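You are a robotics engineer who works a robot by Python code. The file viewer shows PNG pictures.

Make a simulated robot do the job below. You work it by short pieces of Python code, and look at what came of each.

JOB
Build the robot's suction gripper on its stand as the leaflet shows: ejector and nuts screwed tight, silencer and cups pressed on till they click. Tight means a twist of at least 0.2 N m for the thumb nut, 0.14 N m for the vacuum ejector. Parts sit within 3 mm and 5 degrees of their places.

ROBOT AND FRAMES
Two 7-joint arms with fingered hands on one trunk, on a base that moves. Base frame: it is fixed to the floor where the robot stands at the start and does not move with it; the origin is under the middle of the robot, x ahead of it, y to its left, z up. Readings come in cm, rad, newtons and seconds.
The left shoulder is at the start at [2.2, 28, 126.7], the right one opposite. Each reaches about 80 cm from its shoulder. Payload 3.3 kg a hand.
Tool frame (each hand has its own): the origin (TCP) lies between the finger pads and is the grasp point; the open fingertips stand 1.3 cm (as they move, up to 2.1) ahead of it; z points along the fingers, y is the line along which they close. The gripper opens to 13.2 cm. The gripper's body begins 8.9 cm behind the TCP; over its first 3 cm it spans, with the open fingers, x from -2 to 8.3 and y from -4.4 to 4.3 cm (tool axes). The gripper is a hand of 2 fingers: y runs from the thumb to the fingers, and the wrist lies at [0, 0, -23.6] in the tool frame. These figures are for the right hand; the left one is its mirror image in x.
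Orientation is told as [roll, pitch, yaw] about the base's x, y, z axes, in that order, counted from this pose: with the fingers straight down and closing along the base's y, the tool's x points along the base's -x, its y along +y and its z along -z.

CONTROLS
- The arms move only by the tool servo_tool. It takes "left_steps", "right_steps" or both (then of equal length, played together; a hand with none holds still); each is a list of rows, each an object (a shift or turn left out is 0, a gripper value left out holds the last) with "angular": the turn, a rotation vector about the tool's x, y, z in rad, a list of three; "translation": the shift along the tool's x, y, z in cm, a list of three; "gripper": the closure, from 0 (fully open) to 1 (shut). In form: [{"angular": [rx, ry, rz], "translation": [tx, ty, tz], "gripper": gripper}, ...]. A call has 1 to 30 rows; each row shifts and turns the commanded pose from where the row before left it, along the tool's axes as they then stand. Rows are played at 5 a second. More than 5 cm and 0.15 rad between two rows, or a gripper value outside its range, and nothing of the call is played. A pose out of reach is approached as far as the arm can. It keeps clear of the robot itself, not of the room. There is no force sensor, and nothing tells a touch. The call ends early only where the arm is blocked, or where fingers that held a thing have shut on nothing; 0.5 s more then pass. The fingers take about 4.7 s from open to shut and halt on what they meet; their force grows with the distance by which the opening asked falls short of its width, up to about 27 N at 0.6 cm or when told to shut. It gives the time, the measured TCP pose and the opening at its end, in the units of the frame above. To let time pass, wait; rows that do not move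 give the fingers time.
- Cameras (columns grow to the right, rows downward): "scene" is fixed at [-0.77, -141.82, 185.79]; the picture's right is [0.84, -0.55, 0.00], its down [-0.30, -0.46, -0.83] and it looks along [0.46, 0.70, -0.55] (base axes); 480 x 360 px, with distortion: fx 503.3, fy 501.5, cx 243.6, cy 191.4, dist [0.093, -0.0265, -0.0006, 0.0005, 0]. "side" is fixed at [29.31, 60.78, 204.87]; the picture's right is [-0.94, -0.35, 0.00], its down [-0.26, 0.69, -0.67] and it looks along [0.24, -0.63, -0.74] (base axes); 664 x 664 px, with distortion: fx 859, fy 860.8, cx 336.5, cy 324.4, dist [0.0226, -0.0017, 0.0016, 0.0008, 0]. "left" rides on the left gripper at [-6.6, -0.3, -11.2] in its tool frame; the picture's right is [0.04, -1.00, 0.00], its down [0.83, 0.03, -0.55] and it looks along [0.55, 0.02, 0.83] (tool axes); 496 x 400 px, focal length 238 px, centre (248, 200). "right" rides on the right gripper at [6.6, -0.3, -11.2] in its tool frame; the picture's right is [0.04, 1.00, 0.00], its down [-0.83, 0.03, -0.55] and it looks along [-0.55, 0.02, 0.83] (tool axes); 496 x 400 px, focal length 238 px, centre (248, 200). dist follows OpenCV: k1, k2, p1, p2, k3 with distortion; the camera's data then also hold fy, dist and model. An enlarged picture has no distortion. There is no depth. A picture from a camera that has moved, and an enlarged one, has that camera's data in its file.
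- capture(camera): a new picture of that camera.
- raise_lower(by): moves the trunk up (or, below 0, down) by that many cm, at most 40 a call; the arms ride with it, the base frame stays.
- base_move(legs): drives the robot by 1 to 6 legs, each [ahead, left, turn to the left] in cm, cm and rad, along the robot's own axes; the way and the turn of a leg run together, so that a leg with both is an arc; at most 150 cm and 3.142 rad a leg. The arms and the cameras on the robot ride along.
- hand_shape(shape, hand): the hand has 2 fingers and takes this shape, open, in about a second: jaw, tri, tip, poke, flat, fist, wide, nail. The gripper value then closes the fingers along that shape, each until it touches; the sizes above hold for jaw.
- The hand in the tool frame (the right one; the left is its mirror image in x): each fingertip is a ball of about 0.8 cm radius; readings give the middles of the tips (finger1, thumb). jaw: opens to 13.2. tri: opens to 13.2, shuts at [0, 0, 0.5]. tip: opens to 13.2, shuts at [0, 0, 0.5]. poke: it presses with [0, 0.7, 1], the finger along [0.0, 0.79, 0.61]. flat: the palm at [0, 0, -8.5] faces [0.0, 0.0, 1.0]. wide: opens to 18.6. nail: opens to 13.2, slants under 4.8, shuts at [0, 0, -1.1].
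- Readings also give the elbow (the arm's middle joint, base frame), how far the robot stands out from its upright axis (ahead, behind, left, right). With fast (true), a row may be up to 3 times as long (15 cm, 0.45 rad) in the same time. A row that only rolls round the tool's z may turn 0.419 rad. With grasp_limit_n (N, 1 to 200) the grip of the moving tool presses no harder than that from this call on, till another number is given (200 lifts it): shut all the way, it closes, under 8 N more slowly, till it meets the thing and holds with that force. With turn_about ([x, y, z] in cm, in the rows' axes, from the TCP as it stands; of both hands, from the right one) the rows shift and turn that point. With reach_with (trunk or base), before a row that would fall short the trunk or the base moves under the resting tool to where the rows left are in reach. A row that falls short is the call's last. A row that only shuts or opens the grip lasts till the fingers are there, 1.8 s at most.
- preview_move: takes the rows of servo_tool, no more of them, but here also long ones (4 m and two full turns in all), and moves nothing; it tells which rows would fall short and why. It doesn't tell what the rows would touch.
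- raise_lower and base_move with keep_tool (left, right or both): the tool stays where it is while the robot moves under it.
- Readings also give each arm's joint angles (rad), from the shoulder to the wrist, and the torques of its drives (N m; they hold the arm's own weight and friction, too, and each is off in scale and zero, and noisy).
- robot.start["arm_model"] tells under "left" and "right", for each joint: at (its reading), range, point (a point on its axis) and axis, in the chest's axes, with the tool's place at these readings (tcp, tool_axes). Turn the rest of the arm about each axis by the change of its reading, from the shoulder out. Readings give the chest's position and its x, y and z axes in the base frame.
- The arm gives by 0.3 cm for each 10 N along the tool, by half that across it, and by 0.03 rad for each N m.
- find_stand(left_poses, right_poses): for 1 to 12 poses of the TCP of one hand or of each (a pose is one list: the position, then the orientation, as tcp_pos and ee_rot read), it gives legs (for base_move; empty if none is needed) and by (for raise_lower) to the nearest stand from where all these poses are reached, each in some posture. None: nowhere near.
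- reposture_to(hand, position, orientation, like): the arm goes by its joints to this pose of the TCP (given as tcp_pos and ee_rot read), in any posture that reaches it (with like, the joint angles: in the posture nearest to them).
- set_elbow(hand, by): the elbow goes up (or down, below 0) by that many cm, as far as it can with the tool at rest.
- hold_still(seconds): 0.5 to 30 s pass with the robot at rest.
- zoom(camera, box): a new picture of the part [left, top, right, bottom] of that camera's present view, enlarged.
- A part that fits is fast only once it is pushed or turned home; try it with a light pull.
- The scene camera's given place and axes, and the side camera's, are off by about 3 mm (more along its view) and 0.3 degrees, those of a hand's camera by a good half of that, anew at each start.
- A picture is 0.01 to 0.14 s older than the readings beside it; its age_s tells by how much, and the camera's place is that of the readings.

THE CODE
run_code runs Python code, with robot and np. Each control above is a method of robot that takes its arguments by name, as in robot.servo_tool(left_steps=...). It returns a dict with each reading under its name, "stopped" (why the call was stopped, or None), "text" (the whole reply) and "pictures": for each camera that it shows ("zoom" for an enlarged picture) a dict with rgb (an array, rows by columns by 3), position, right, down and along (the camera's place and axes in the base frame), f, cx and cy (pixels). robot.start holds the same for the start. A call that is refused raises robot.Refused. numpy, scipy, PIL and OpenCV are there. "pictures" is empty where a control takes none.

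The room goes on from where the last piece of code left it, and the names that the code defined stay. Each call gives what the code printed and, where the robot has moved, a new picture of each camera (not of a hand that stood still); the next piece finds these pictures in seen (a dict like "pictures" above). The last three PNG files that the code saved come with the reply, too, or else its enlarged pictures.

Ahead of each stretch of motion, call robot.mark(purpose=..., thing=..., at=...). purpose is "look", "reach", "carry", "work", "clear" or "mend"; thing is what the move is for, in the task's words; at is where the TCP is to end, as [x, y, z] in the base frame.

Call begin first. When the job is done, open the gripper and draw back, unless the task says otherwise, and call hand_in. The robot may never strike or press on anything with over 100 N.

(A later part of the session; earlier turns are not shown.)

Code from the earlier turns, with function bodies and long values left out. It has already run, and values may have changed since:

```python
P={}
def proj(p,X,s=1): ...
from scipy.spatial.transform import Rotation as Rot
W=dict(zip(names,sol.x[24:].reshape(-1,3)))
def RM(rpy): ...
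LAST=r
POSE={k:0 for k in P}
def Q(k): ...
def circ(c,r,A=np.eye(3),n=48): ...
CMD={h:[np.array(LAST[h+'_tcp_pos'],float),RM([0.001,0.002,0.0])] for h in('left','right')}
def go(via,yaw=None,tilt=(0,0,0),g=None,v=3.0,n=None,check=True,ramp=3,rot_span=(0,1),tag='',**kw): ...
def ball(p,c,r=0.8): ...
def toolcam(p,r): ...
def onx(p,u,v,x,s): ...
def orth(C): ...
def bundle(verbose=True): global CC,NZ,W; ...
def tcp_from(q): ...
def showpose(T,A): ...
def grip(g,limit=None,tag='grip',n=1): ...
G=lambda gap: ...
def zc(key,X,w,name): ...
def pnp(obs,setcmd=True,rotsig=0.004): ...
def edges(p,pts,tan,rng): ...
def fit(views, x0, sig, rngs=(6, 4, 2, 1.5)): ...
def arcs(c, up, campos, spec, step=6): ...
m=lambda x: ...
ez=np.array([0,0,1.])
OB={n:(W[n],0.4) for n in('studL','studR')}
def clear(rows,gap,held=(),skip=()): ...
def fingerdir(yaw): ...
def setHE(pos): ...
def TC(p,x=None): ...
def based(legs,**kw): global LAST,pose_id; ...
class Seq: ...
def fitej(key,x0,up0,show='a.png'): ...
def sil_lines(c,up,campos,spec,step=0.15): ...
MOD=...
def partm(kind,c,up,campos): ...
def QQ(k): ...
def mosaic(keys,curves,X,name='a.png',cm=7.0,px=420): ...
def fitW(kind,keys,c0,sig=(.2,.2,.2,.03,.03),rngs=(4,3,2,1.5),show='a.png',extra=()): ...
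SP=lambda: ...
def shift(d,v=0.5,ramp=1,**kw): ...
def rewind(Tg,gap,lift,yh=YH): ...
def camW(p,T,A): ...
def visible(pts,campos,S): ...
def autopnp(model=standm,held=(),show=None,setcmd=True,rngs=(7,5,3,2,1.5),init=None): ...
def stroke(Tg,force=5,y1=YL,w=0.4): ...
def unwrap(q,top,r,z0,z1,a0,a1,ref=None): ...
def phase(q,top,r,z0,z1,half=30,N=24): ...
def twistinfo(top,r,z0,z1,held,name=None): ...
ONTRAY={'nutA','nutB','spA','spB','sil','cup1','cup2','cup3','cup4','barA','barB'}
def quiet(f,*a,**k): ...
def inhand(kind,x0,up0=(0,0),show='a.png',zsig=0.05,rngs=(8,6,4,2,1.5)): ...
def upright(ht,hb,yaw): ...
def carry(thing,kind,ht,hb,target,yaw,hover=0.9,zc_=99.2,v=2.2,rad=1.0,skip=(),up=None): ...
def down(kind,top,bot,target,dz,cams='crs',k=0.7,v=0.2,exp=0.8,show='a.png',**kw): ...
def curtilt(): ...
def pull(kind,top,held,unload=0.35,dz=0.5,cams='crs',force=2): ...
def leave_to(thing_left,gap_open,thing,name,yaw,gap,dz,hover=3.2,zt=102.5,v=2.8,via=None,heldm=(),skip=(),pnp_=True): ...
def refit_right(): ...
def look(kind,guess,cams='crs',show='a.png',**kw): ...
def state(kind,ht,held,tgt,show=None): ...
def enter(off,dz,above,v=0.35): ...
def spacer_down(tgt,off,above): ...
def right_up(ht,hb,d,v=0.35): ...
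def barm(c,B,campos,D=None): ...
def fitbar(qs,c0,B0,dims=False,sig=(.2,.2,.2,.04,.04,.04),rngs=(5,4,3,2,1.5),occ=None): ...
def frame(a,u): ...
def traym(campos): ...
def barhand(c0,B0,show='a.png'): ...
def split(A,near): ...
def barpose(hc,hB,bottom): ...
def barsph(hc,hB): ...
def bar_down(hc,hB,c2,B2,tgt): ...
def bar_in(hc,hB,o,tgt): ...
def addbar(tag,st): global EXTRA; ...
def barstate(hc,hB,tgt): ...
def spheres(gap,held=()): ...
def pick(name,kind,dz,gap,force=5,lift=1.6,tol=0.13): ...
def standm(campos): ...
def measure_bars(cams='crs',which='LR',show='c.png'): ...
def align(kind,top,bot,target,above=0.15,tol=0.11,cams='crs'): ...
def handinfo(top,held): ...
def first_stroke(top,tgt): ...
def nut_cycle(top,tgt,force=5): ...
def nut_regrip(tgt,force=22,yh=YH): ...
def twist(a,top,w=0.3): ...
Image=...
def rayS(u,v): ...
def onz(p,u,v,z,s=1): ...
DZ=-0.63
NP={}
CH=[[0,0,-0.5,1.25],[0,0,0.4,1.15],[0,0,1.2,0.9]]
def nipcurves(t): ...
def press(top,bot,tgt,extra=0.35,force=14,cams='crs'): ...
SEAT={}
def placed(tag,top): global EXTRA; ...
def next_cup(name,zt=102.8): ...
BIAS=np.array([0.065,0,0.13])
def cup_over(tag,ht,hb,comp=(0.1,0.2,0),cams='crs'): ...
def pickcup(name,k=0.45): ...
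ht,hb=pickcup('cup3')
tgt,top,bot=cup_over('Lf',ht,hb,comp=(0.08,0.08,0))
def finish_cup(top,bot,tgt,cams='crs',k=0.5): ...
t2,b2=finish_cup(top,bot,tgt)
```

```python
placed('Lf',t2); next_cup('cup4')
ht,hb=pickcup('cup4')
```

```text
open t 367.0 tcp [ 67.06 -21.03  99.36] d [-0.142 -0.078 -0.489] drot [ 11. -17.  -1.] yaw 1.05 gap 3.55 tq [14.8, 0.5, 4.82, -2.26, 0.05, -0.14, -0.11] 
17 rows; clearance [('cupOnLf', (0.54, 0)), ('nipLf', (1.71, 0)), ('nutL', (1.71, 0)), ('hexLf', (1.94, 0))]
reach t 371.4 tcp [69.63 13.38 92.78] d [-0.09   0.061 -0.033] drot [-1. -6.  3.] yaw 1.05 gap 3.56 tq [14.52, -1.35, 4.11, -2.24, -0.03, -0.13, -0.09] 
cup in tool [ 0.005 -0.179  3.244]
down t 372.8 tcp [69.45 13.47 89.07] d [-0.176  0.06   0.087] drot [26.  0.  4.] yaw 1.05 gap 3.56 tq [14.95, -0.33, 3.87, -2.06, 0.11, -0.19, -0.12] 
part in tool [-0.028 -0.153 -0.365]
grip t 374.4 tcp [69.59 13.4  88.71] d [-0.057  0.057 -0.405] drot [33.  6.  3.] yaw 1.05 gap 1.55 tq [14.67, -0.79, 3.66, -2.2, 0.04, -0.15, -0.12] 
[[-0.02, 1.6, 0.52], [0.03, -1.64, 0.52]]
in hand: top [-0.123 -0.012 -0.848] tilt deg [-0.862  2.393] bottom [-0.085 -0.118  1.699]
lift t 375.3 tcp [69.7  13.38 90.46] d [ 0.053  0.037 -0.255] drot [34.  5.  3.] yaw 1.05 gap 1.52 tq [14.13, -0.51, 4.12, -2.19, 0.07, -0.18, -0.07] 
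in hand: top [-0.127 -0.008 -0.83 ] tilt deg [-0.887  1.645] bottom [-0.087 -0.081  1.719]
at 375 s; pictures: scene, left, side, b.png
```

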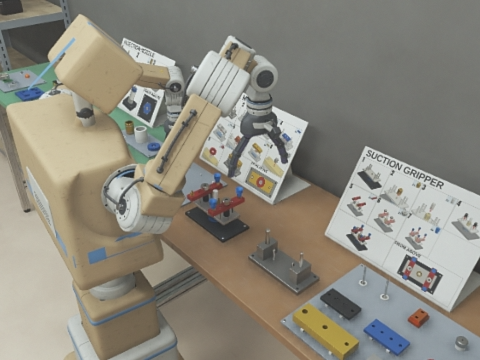

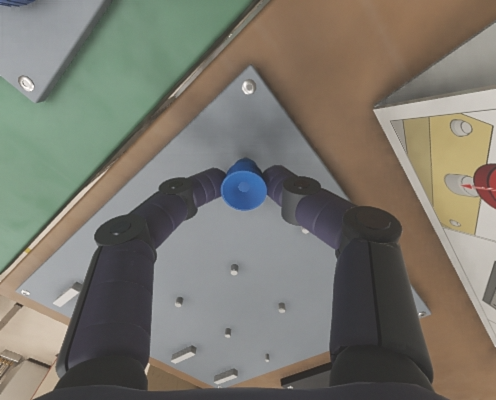

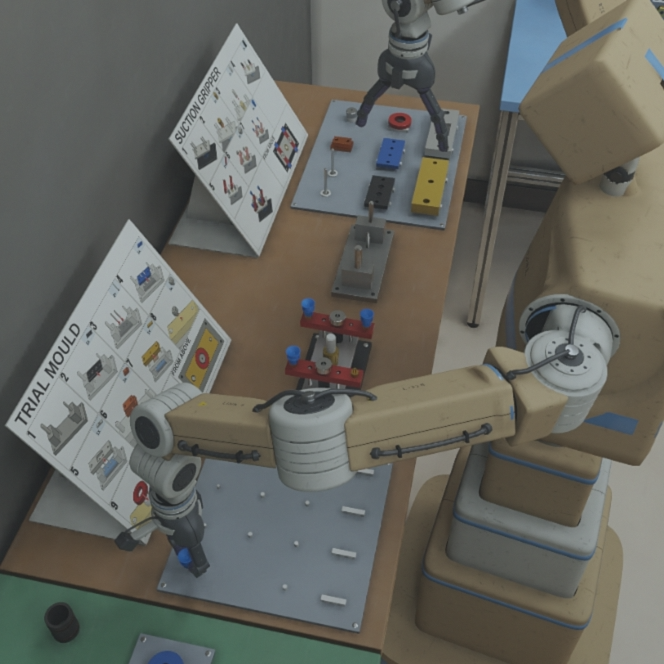

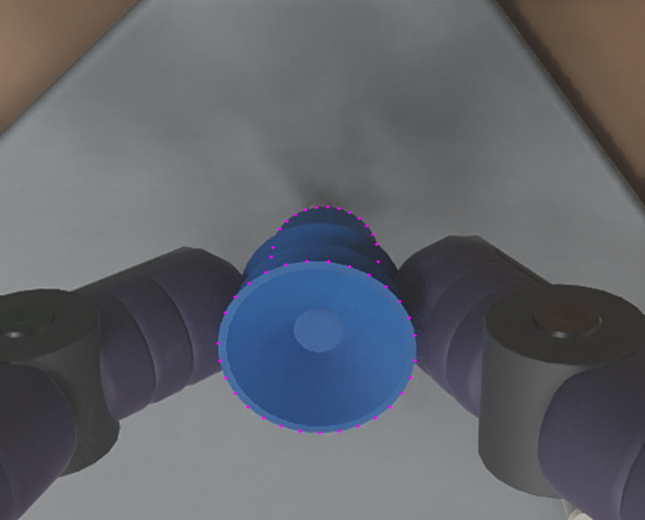

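```python
T,A=CMD['left']; A2=Rot.from_rotvec(-np.array([0.011,-0.011,-0.002])).as_matrix()@RM(LAST['left_ee_rot'])
print('cup axis by old',np.degrees((A@(ht-hb))[:2]/2.55),'by readings',np.degrees((A2@(ht-hb))[:2]/2.55), Rot.from_matrix(A2@A.T).as_rotvec())
assert np.linalg.norm(Rot.from_matrix(A2@A.T).as_rotvec())<0.04
CMD['left']=[np.array(LAST['left_tcp_pos'])+[0.1,0,0.18],A2]
tgt,top,bot=cup_over('Ln',ht,hb,comp=(0.1,0.08,0.3))
tgt=NP['Ln']; mosaic(look.keys,lambda q:nipcurves(tgt),tgt-[0,0,0.6],'c.png',3.5,400)
```

```text
cup axis by old [-1.303  2.008] by readings [-0.367  0.699] [0.023 0.016 0.005]
22 rows; clearance [('nipLn', (0.8, 21)), ('hexLn', (1.7, 21)), ('barL-5', (2.5, 21)), ('barL-3', (2.53, 21))]
carry t 380.6 tcp [ 56.47 -22.52 100.08] d [-0.479 -0.129 -0.875] drot [  7. -14.  -3.] yaw 1.05 gap 1.59 tq [12.46, 1.23, 4.79, -1.83, 0.02, -0.12, -0.11] 
   by hand: bottom-target [-0.336  0.044  0.624] top-target [-0.409  0.056] in-hand top [-0.131  0.089 -0.854] hand-cmd [-0.453 -0.124 -0.736]
bottom-target [-0.397 -0.036  0.524] tilt [-1.206  0.651]
at 381 s; pictures: scene, left, side, b.png, a.png, c.png
```

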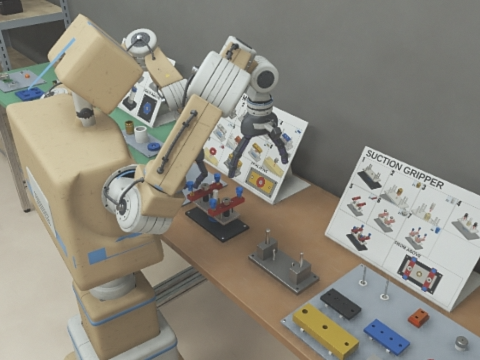

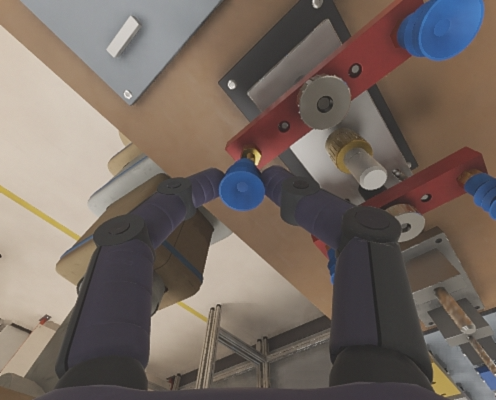

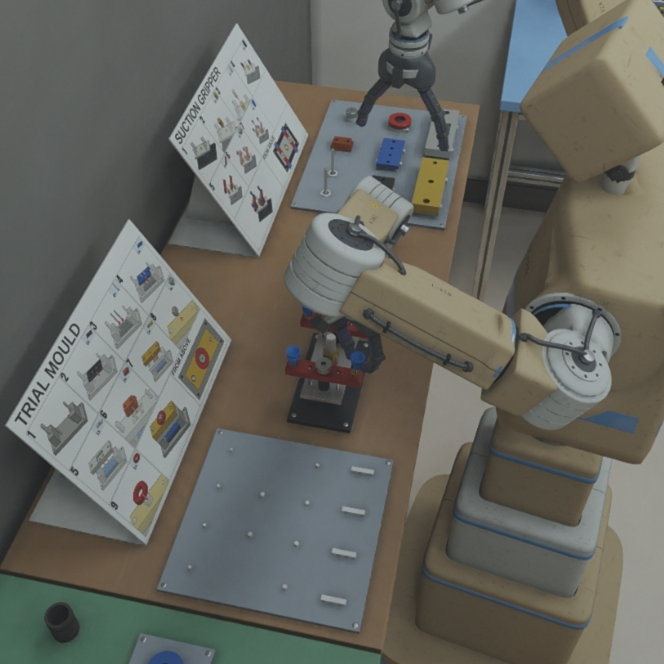

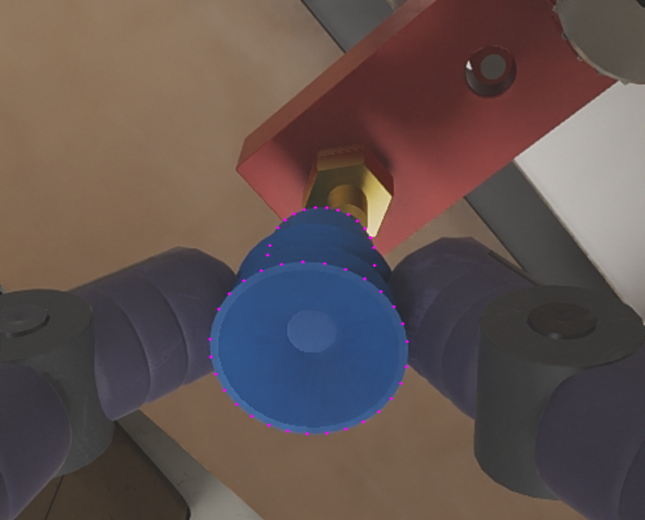

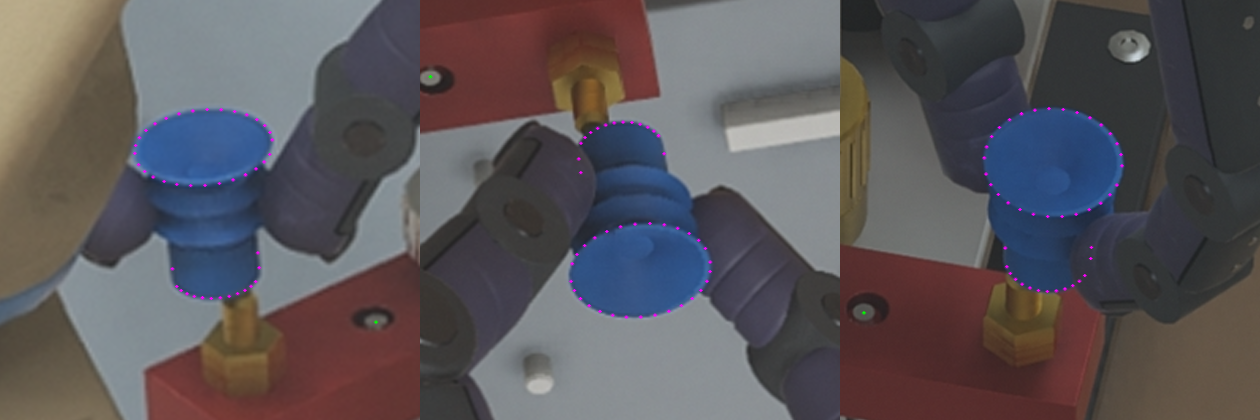

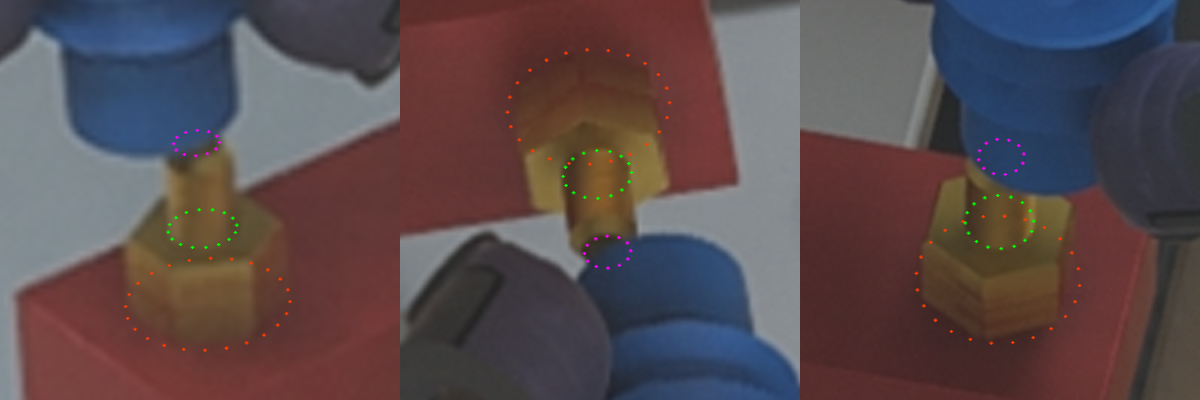

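```python
top,bot=down('cup',top,bot,tgt,-(bot[2]-tgt[2])+0.25,k=0.85,v=0.45,exp=1)
```

```text
down t 381.2 tcp [ 56.95 -22.38  99.88] d [-0.337 -0.019 -0.801] drot [  9. -12.  -2.] yaw 1.05 gap 1.59 tq [12.99, 0.44, 5.0, -2.2, -0.09, -0.04, -0.09] 
   bottom-target [0.01  0.03  0.266] tilt [-1.368  0.714] tips [[-0.01, 1.73, 0.46], [0.05, -1.58, 0.44]]
at 381 s; pictures: scene, left, side, a.png
```

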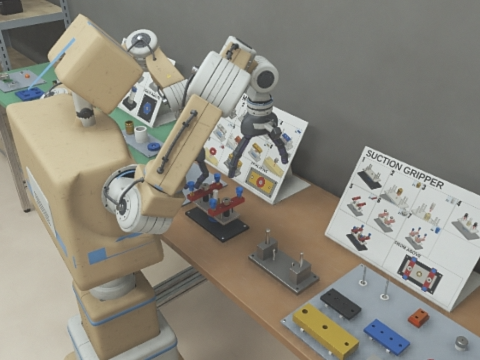

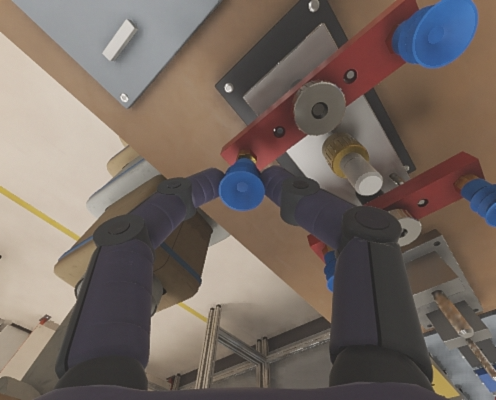

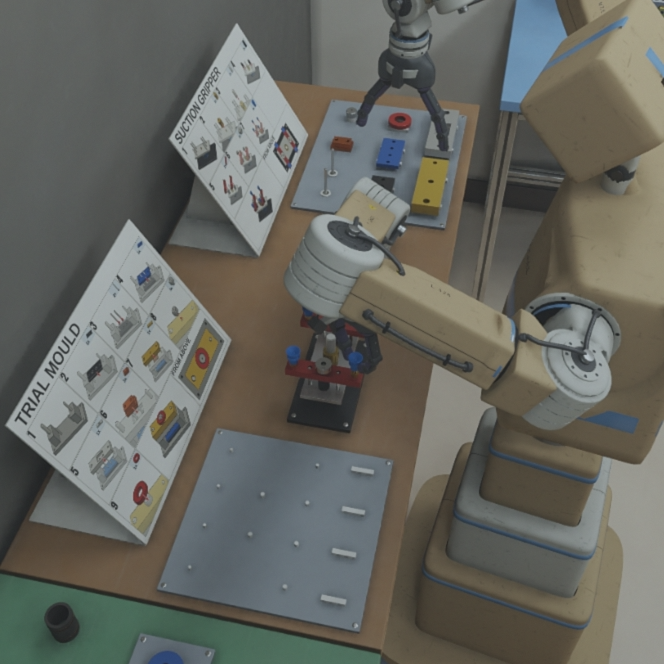

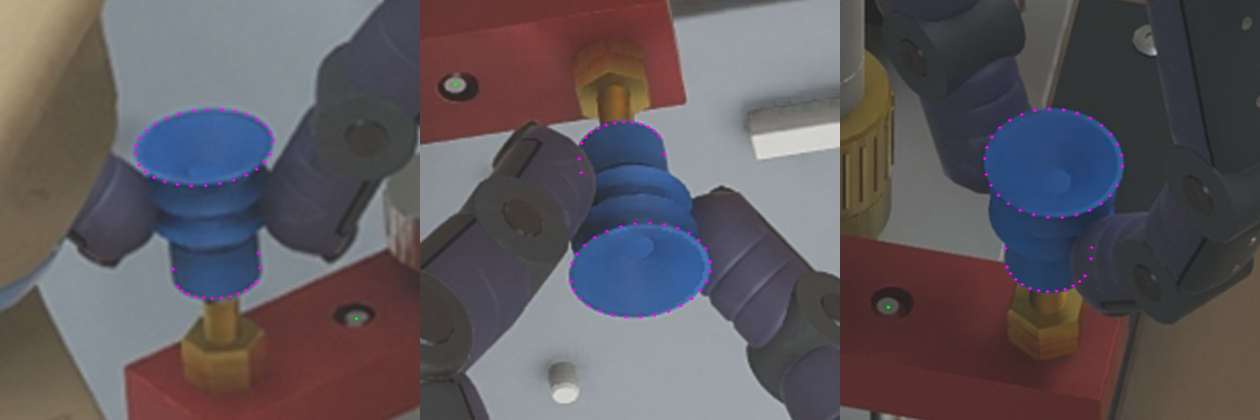

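```python
t2,b2=finish_cup(top,bot,tgt,k=0.4)
```

```text
down t 382.3 tcp [ 56.85 -22.44  99.13] d [-0.432 -0.067 -0.785] drot [ 11. -13.  -2.] yaw 1.05 gap 1.59 tq [12.47, 0.5, 4.92, -2.29, 0.0, -0.13, -0.11] 
   bottom-target [ 0.011  0.009 -0.415] tilt [-1.328  0.852]
   top in tool [-0.06   0.106 -0.748] hand-cmd [-0.375 -0.101 -0.628]
press t 383.9 tcp [ 56.87 -22.51  98.65] d [-0.412 -0.137 -0.401] drot [  9. -14.  -3.] yaw 1.05 gap 1.52 tq [9.53, -0.13, 2.81, -1.57, -0.07, -0.11, -0.16] 
[[-0.01, 1.54, 0.52], [0.0, -1.55, 0.41]]
   bottom-target [ 0.007  0.003 -0.858] tilt [-0.214  0.312]
   top in tool [ 0.266  0.326 -0.545] hand-cmd [ 0.004  0.024 -0.017]
top [ 56.897 -22.425  99.597]
pull t 385.8 tcp [ 56.85 -22.49  98.96] d [-0.432 -0.117 -0.871] drot [  9. -11.  -4.] yaw 1.05 gap 1.45 tq [13.96, 1.06, 5.22, -2.36, -0.28, -0.02, -0.16] 
[[-0.06, 1.68, 0.58], [0.01, -1.7, 0.42]]
   part rose [ 0.011 -0.012  0.003] top in tool [ 0.341  0.329 -0.152] hand-cmd [ 0.073  0.064 -0.406]
[ 0.012  0.001 -0.855]
at 386 s; pictures: scene, left, side, b.png, a.png
```

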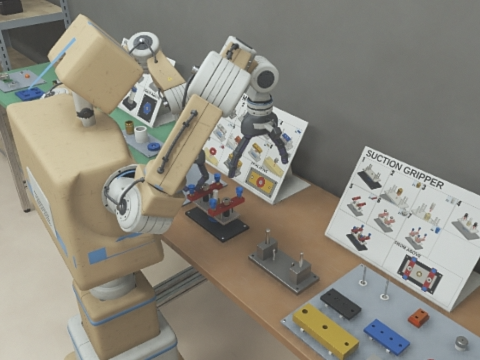

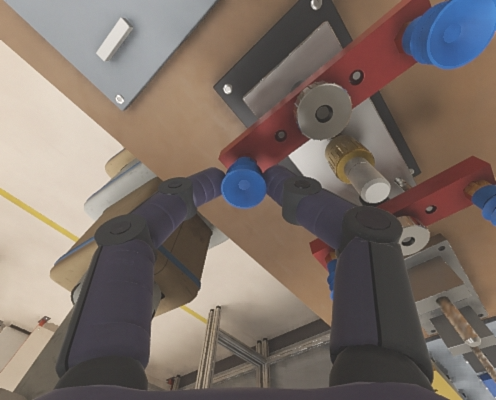

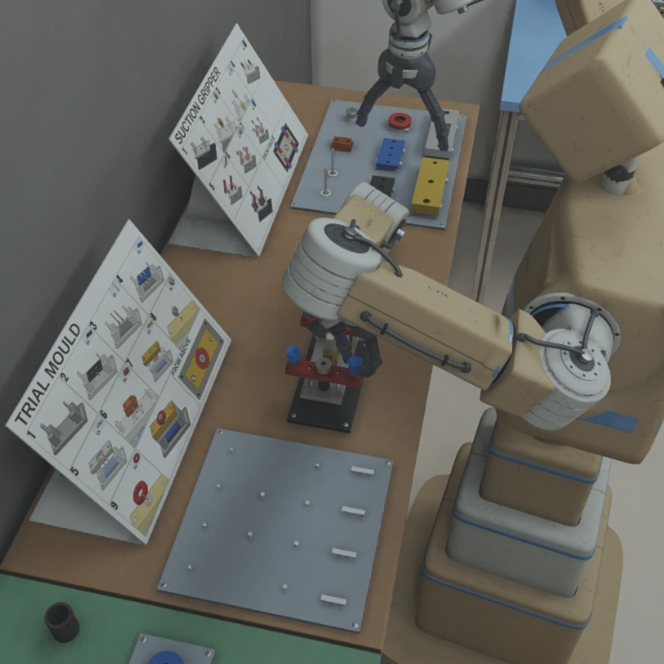

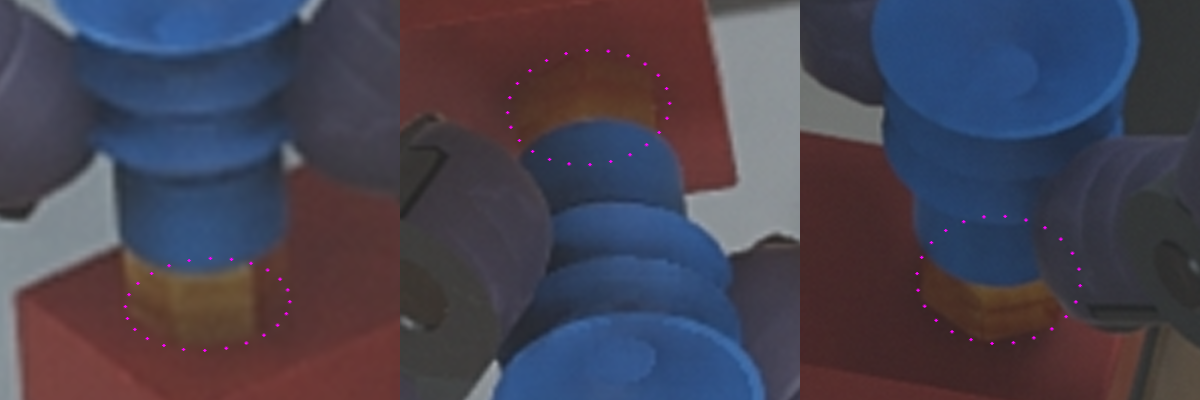

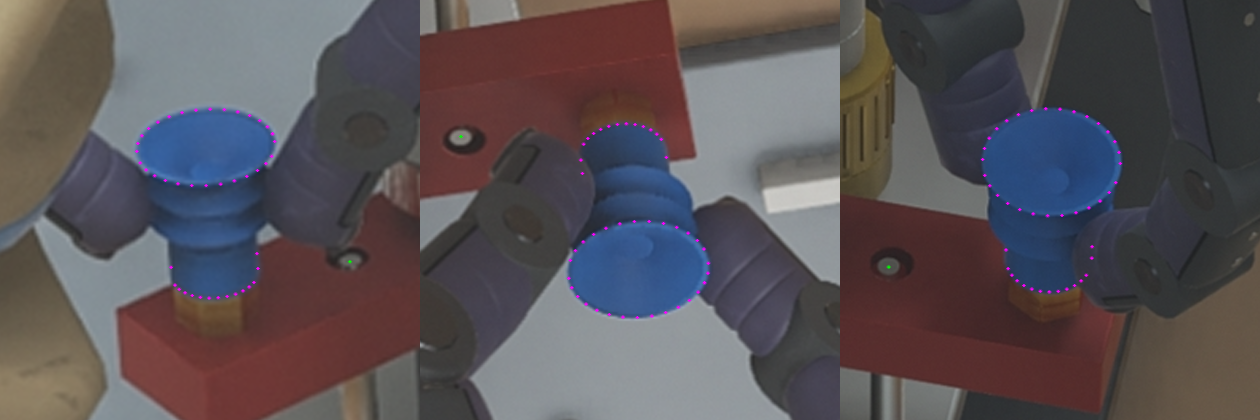

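```python
placed('Ln',t2)
End=np.array([58.0,10.0,113.0])
robot.mark(purpose="clear",thing="suction cup",at=[float(a) for a in End])
r=Seq().grip(G(3.7)).run('open',check=False)
CMD['left'][0]=np.array(r['left_tcp_pos'])+[0.05,-0.03,0.15]
T,A=quiet(autopnp,held=CH,setcmd=False); print(T-CMD['left'][0]); T=CMD['left'][0]
s=Seq().go([T+[0,0,2.2],T+[0,0.8,6],[57.5,-8,111],End],1.05,v=2.8)
assert clear(s.rows,3.6)>0.2
for row in s.rows[5:]: row['gripper']=0.0
r=s.run('clear')
print(r['left_finger_gap'],r['right_finger_gap'],r['right_tcp_pos'])
```

```text
open t 386.9 tcp [ 56.85 -22.51  99.14] d [-0.432 -0.137 -0.691] drot [  9. -13.  -2.] yaw 1.05 gap 3.77 tq [12.46, 0.64, 4.93, -1.98, -0.04, -0.08, -0.15] 
[ 0.019  0.071 -0.101]
16 rows; clearance [('cupOnLn', (0.63, 0)), ('nutL', (1.65, 0)), ('nipLn', (1.7, 0)), ('hexLn', (1.89, 0))]
clear t 390.6 tcp [ 57.9   10.14 113.06] d [-0.1   0.14  0.06] drot [ 6. -7. -5.] yaw 1.05 gap 13.14 tq [9.86, -6.49, 5.27, -3.0, -0.05, -0.18, -0.09] 
13.14 13.17 [60.32, -53.79, 121.62]
at 391 s; pictures: scene, left, side, 1141_zoom.png
```

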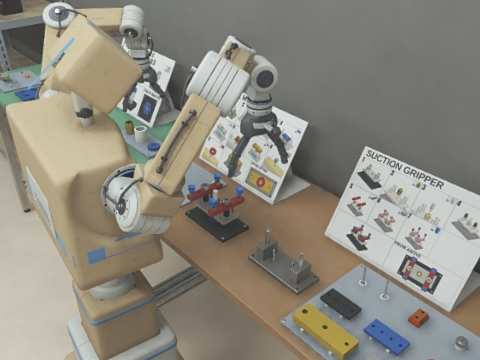

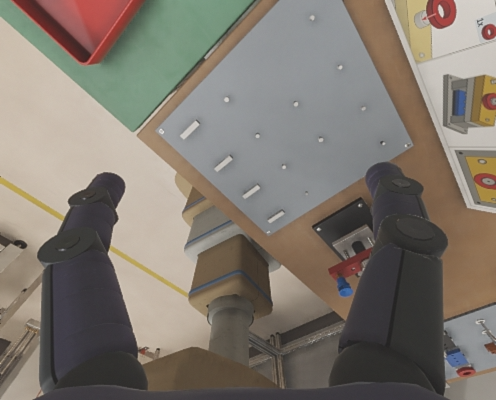

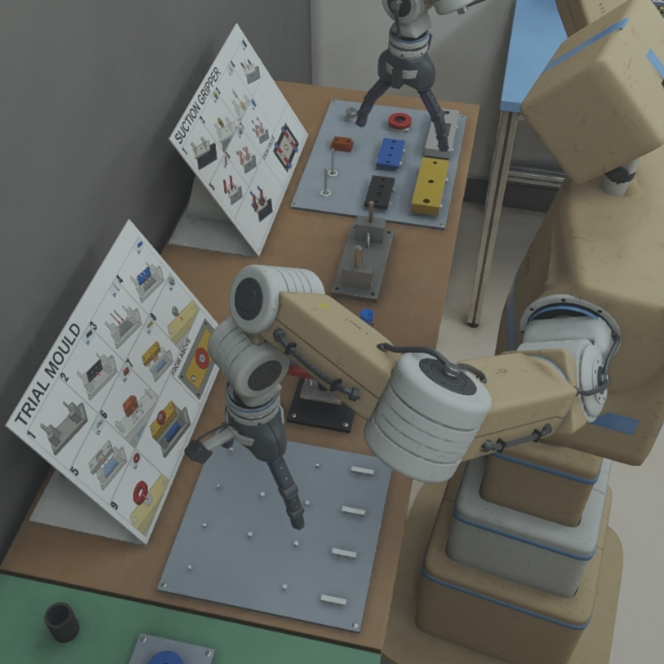

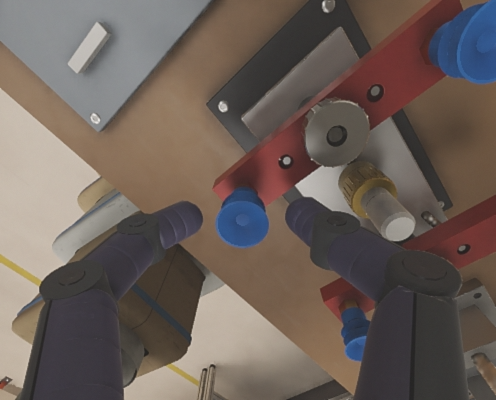

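```python
print(list(MOD))
for tag,t in SEAT.items():
    a,b=quiet(look,'cup',t,'cr',show=None); print('cup',tag,a,'moved',a-t,'tilt',np.degrees((a-b)[:2]/2.55))
for kind,n in (('nut','nutL'),('nut','nutR'),('sil','silOn')):
    if kind in MOD:
        a,b=quiet(look,kind,OB[n][0],'cr',show=None); print(n,'top',a,'bottom',b,'tilt',np.degrees((a-b)[:2]/MOD[kind][2]))
def big(cam,box,name,w=900):
    im=robot.zoom(camera=cam,box=box)['pictures']['zoom']['rgb']; return Image.fromarray(im).resize((w,int(w*im.shape[0]/im.shape[1])),Image.LANCZOS)
big('scene',[172,168,262,246],None).save('a.png'); big('right',[195,165,300,280],None,760).save('b.png')
s0=robot.start['pictures']; now={c:robot.capture(camera=c)['pictures'][c]['rgb'] for c in('side',)}
Image.fromarray(np.hstack([s0['side']['rgb'],now['side']])).save('c.png')
```

```text
['ej', 'nut', 'sp', 'sil', 'cup']
cup Rf [ 68.622 -31.871  99.673] moved [-0.037 -0.086  0.075] tilt [0.36  0.392]
cup Rn [ 58.538 -33.032  99.613] moved [-0.003 -0.026  0.018] tilt [0.013 0.478]
cup Lf [ 67.007 -21.104  99.622] moved [ 0.009 -0.045  0.019] tilt [0.35  0.461]
cup Ln [ 56.915 -22.446  99.609] moved [ 0.008 -0.009  0.009] tilt [0.078 0.467]
nutL top [ 62.009 -21.74   97.811] bottom [ 62.004 -21.731  96.211] tilt [ 0.155 -0.315]
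nutR top [ 63.557 -32.458  97.835] bottom [ 63.539 -32.427  96.235] tilt [ 0.619 -1.123]
silOn top [ 62.79  -27.063  98.422] bottom [ 62.773 -27.103  95.023] tilt [0.286 0.673]
at 391 s; pictures: a.png, b.png, c.png
```

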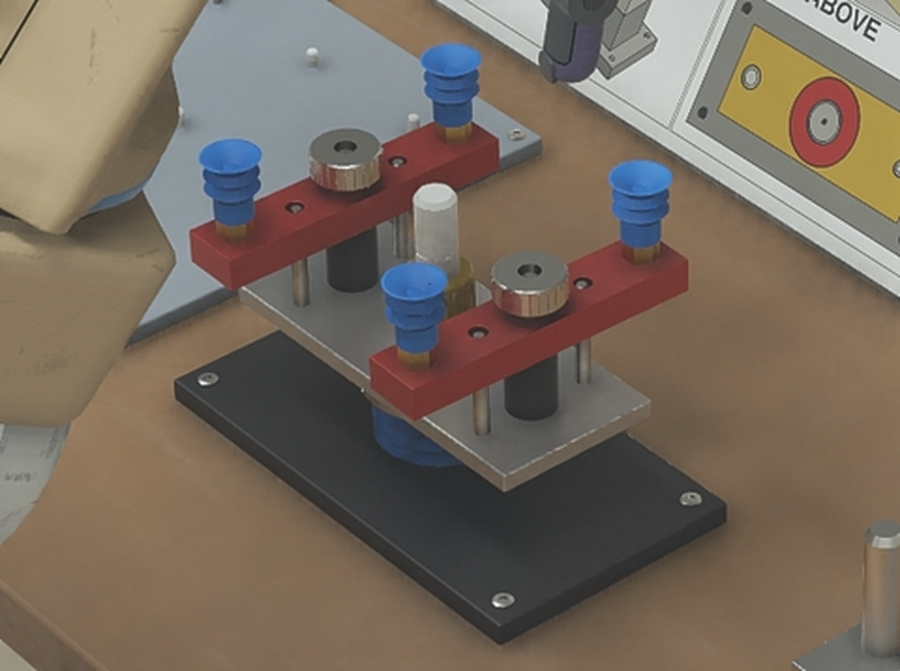

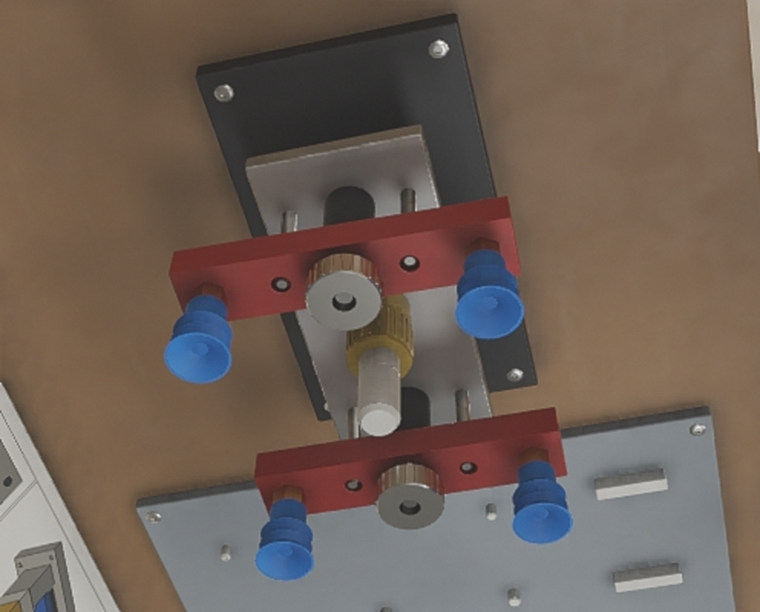

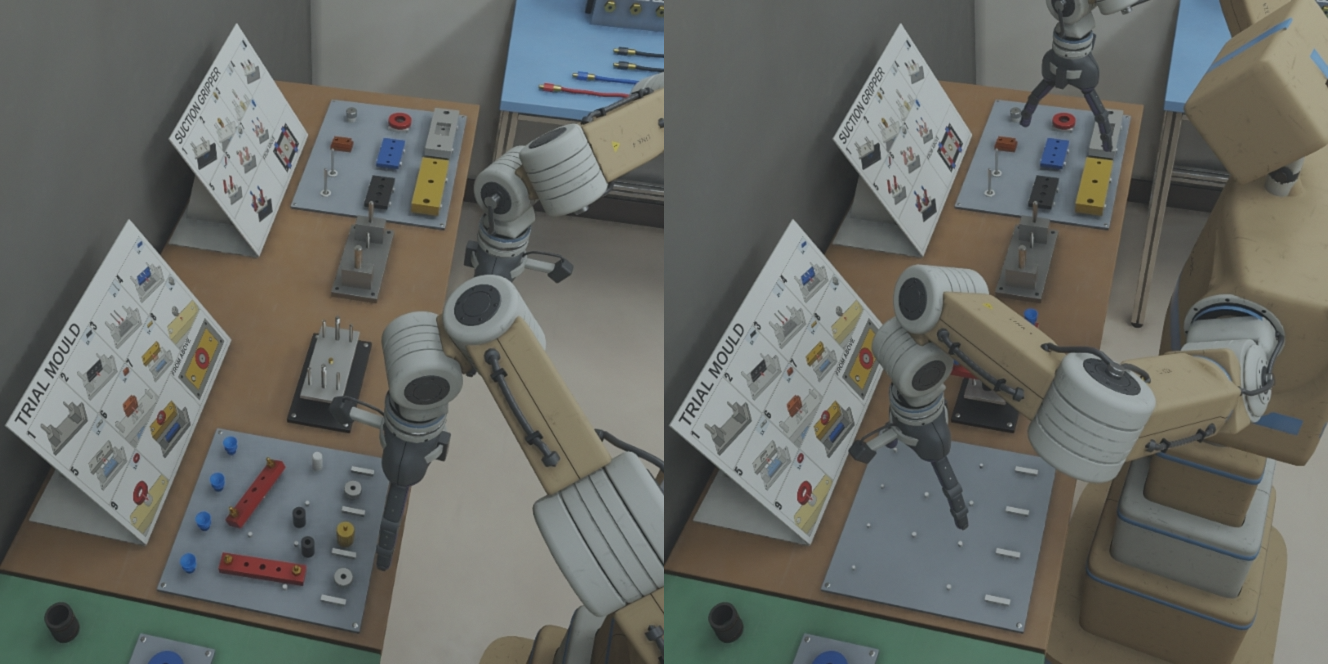

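```python
t=SEAT['Rf']; out=[]
for k in P:
    if k[0]=='c' and k[1:].isdigit():
        q=Q(k); 
        if q['f']<2000: continue
        uv=proj(q,(t-[0,0,1.5])[None])[0]; h,w=q['rgb'].shape[:2]
        if abs(uv[0]-w/2)<15 and abs(uv[1]-h/2)<30: out.append(k)
for k in out[-4:]:
    q=Q(k); x=quiet(fit,[(q,lambda x:partm('cup',t+x,ez,q['position']))],np.zeros(3),[1e-4,1e-4,.3],(6,4,2,1.5)); print(k,POSE[k],'height change',x[2])
mosaic(out[-3:],lambda q:[partm('cup',t,ez,q['position'])[0][::3]],t-[0,0,1.8],'a.png',5,420)
```

```text
c448 146 height change 0.4373155405908577
c453 147 height change 0.019179301900719734
c458 148 height change 0.020341031069303454
c557 180 height change 0.0182058632115806
at 391 s; pictures: a.png
```

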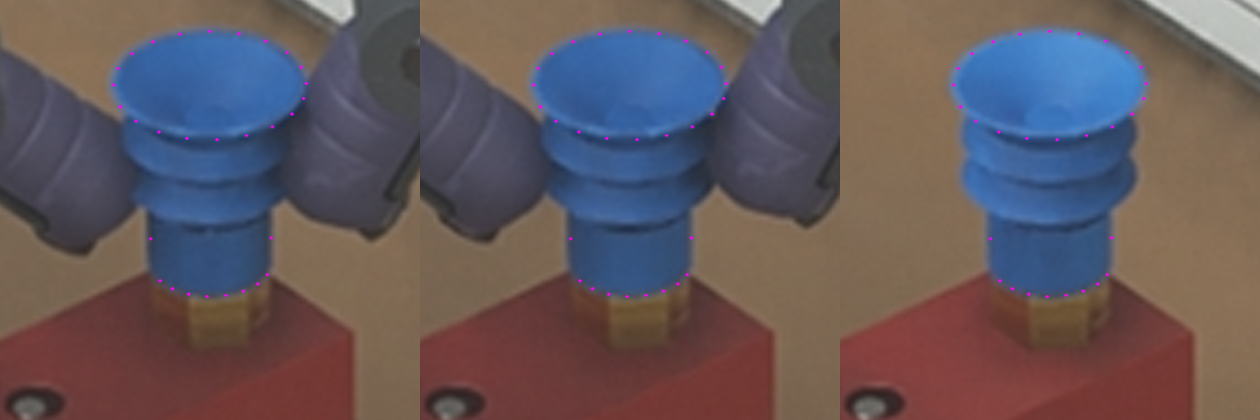

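Request:
hand_in()

```text
Handed in.
```

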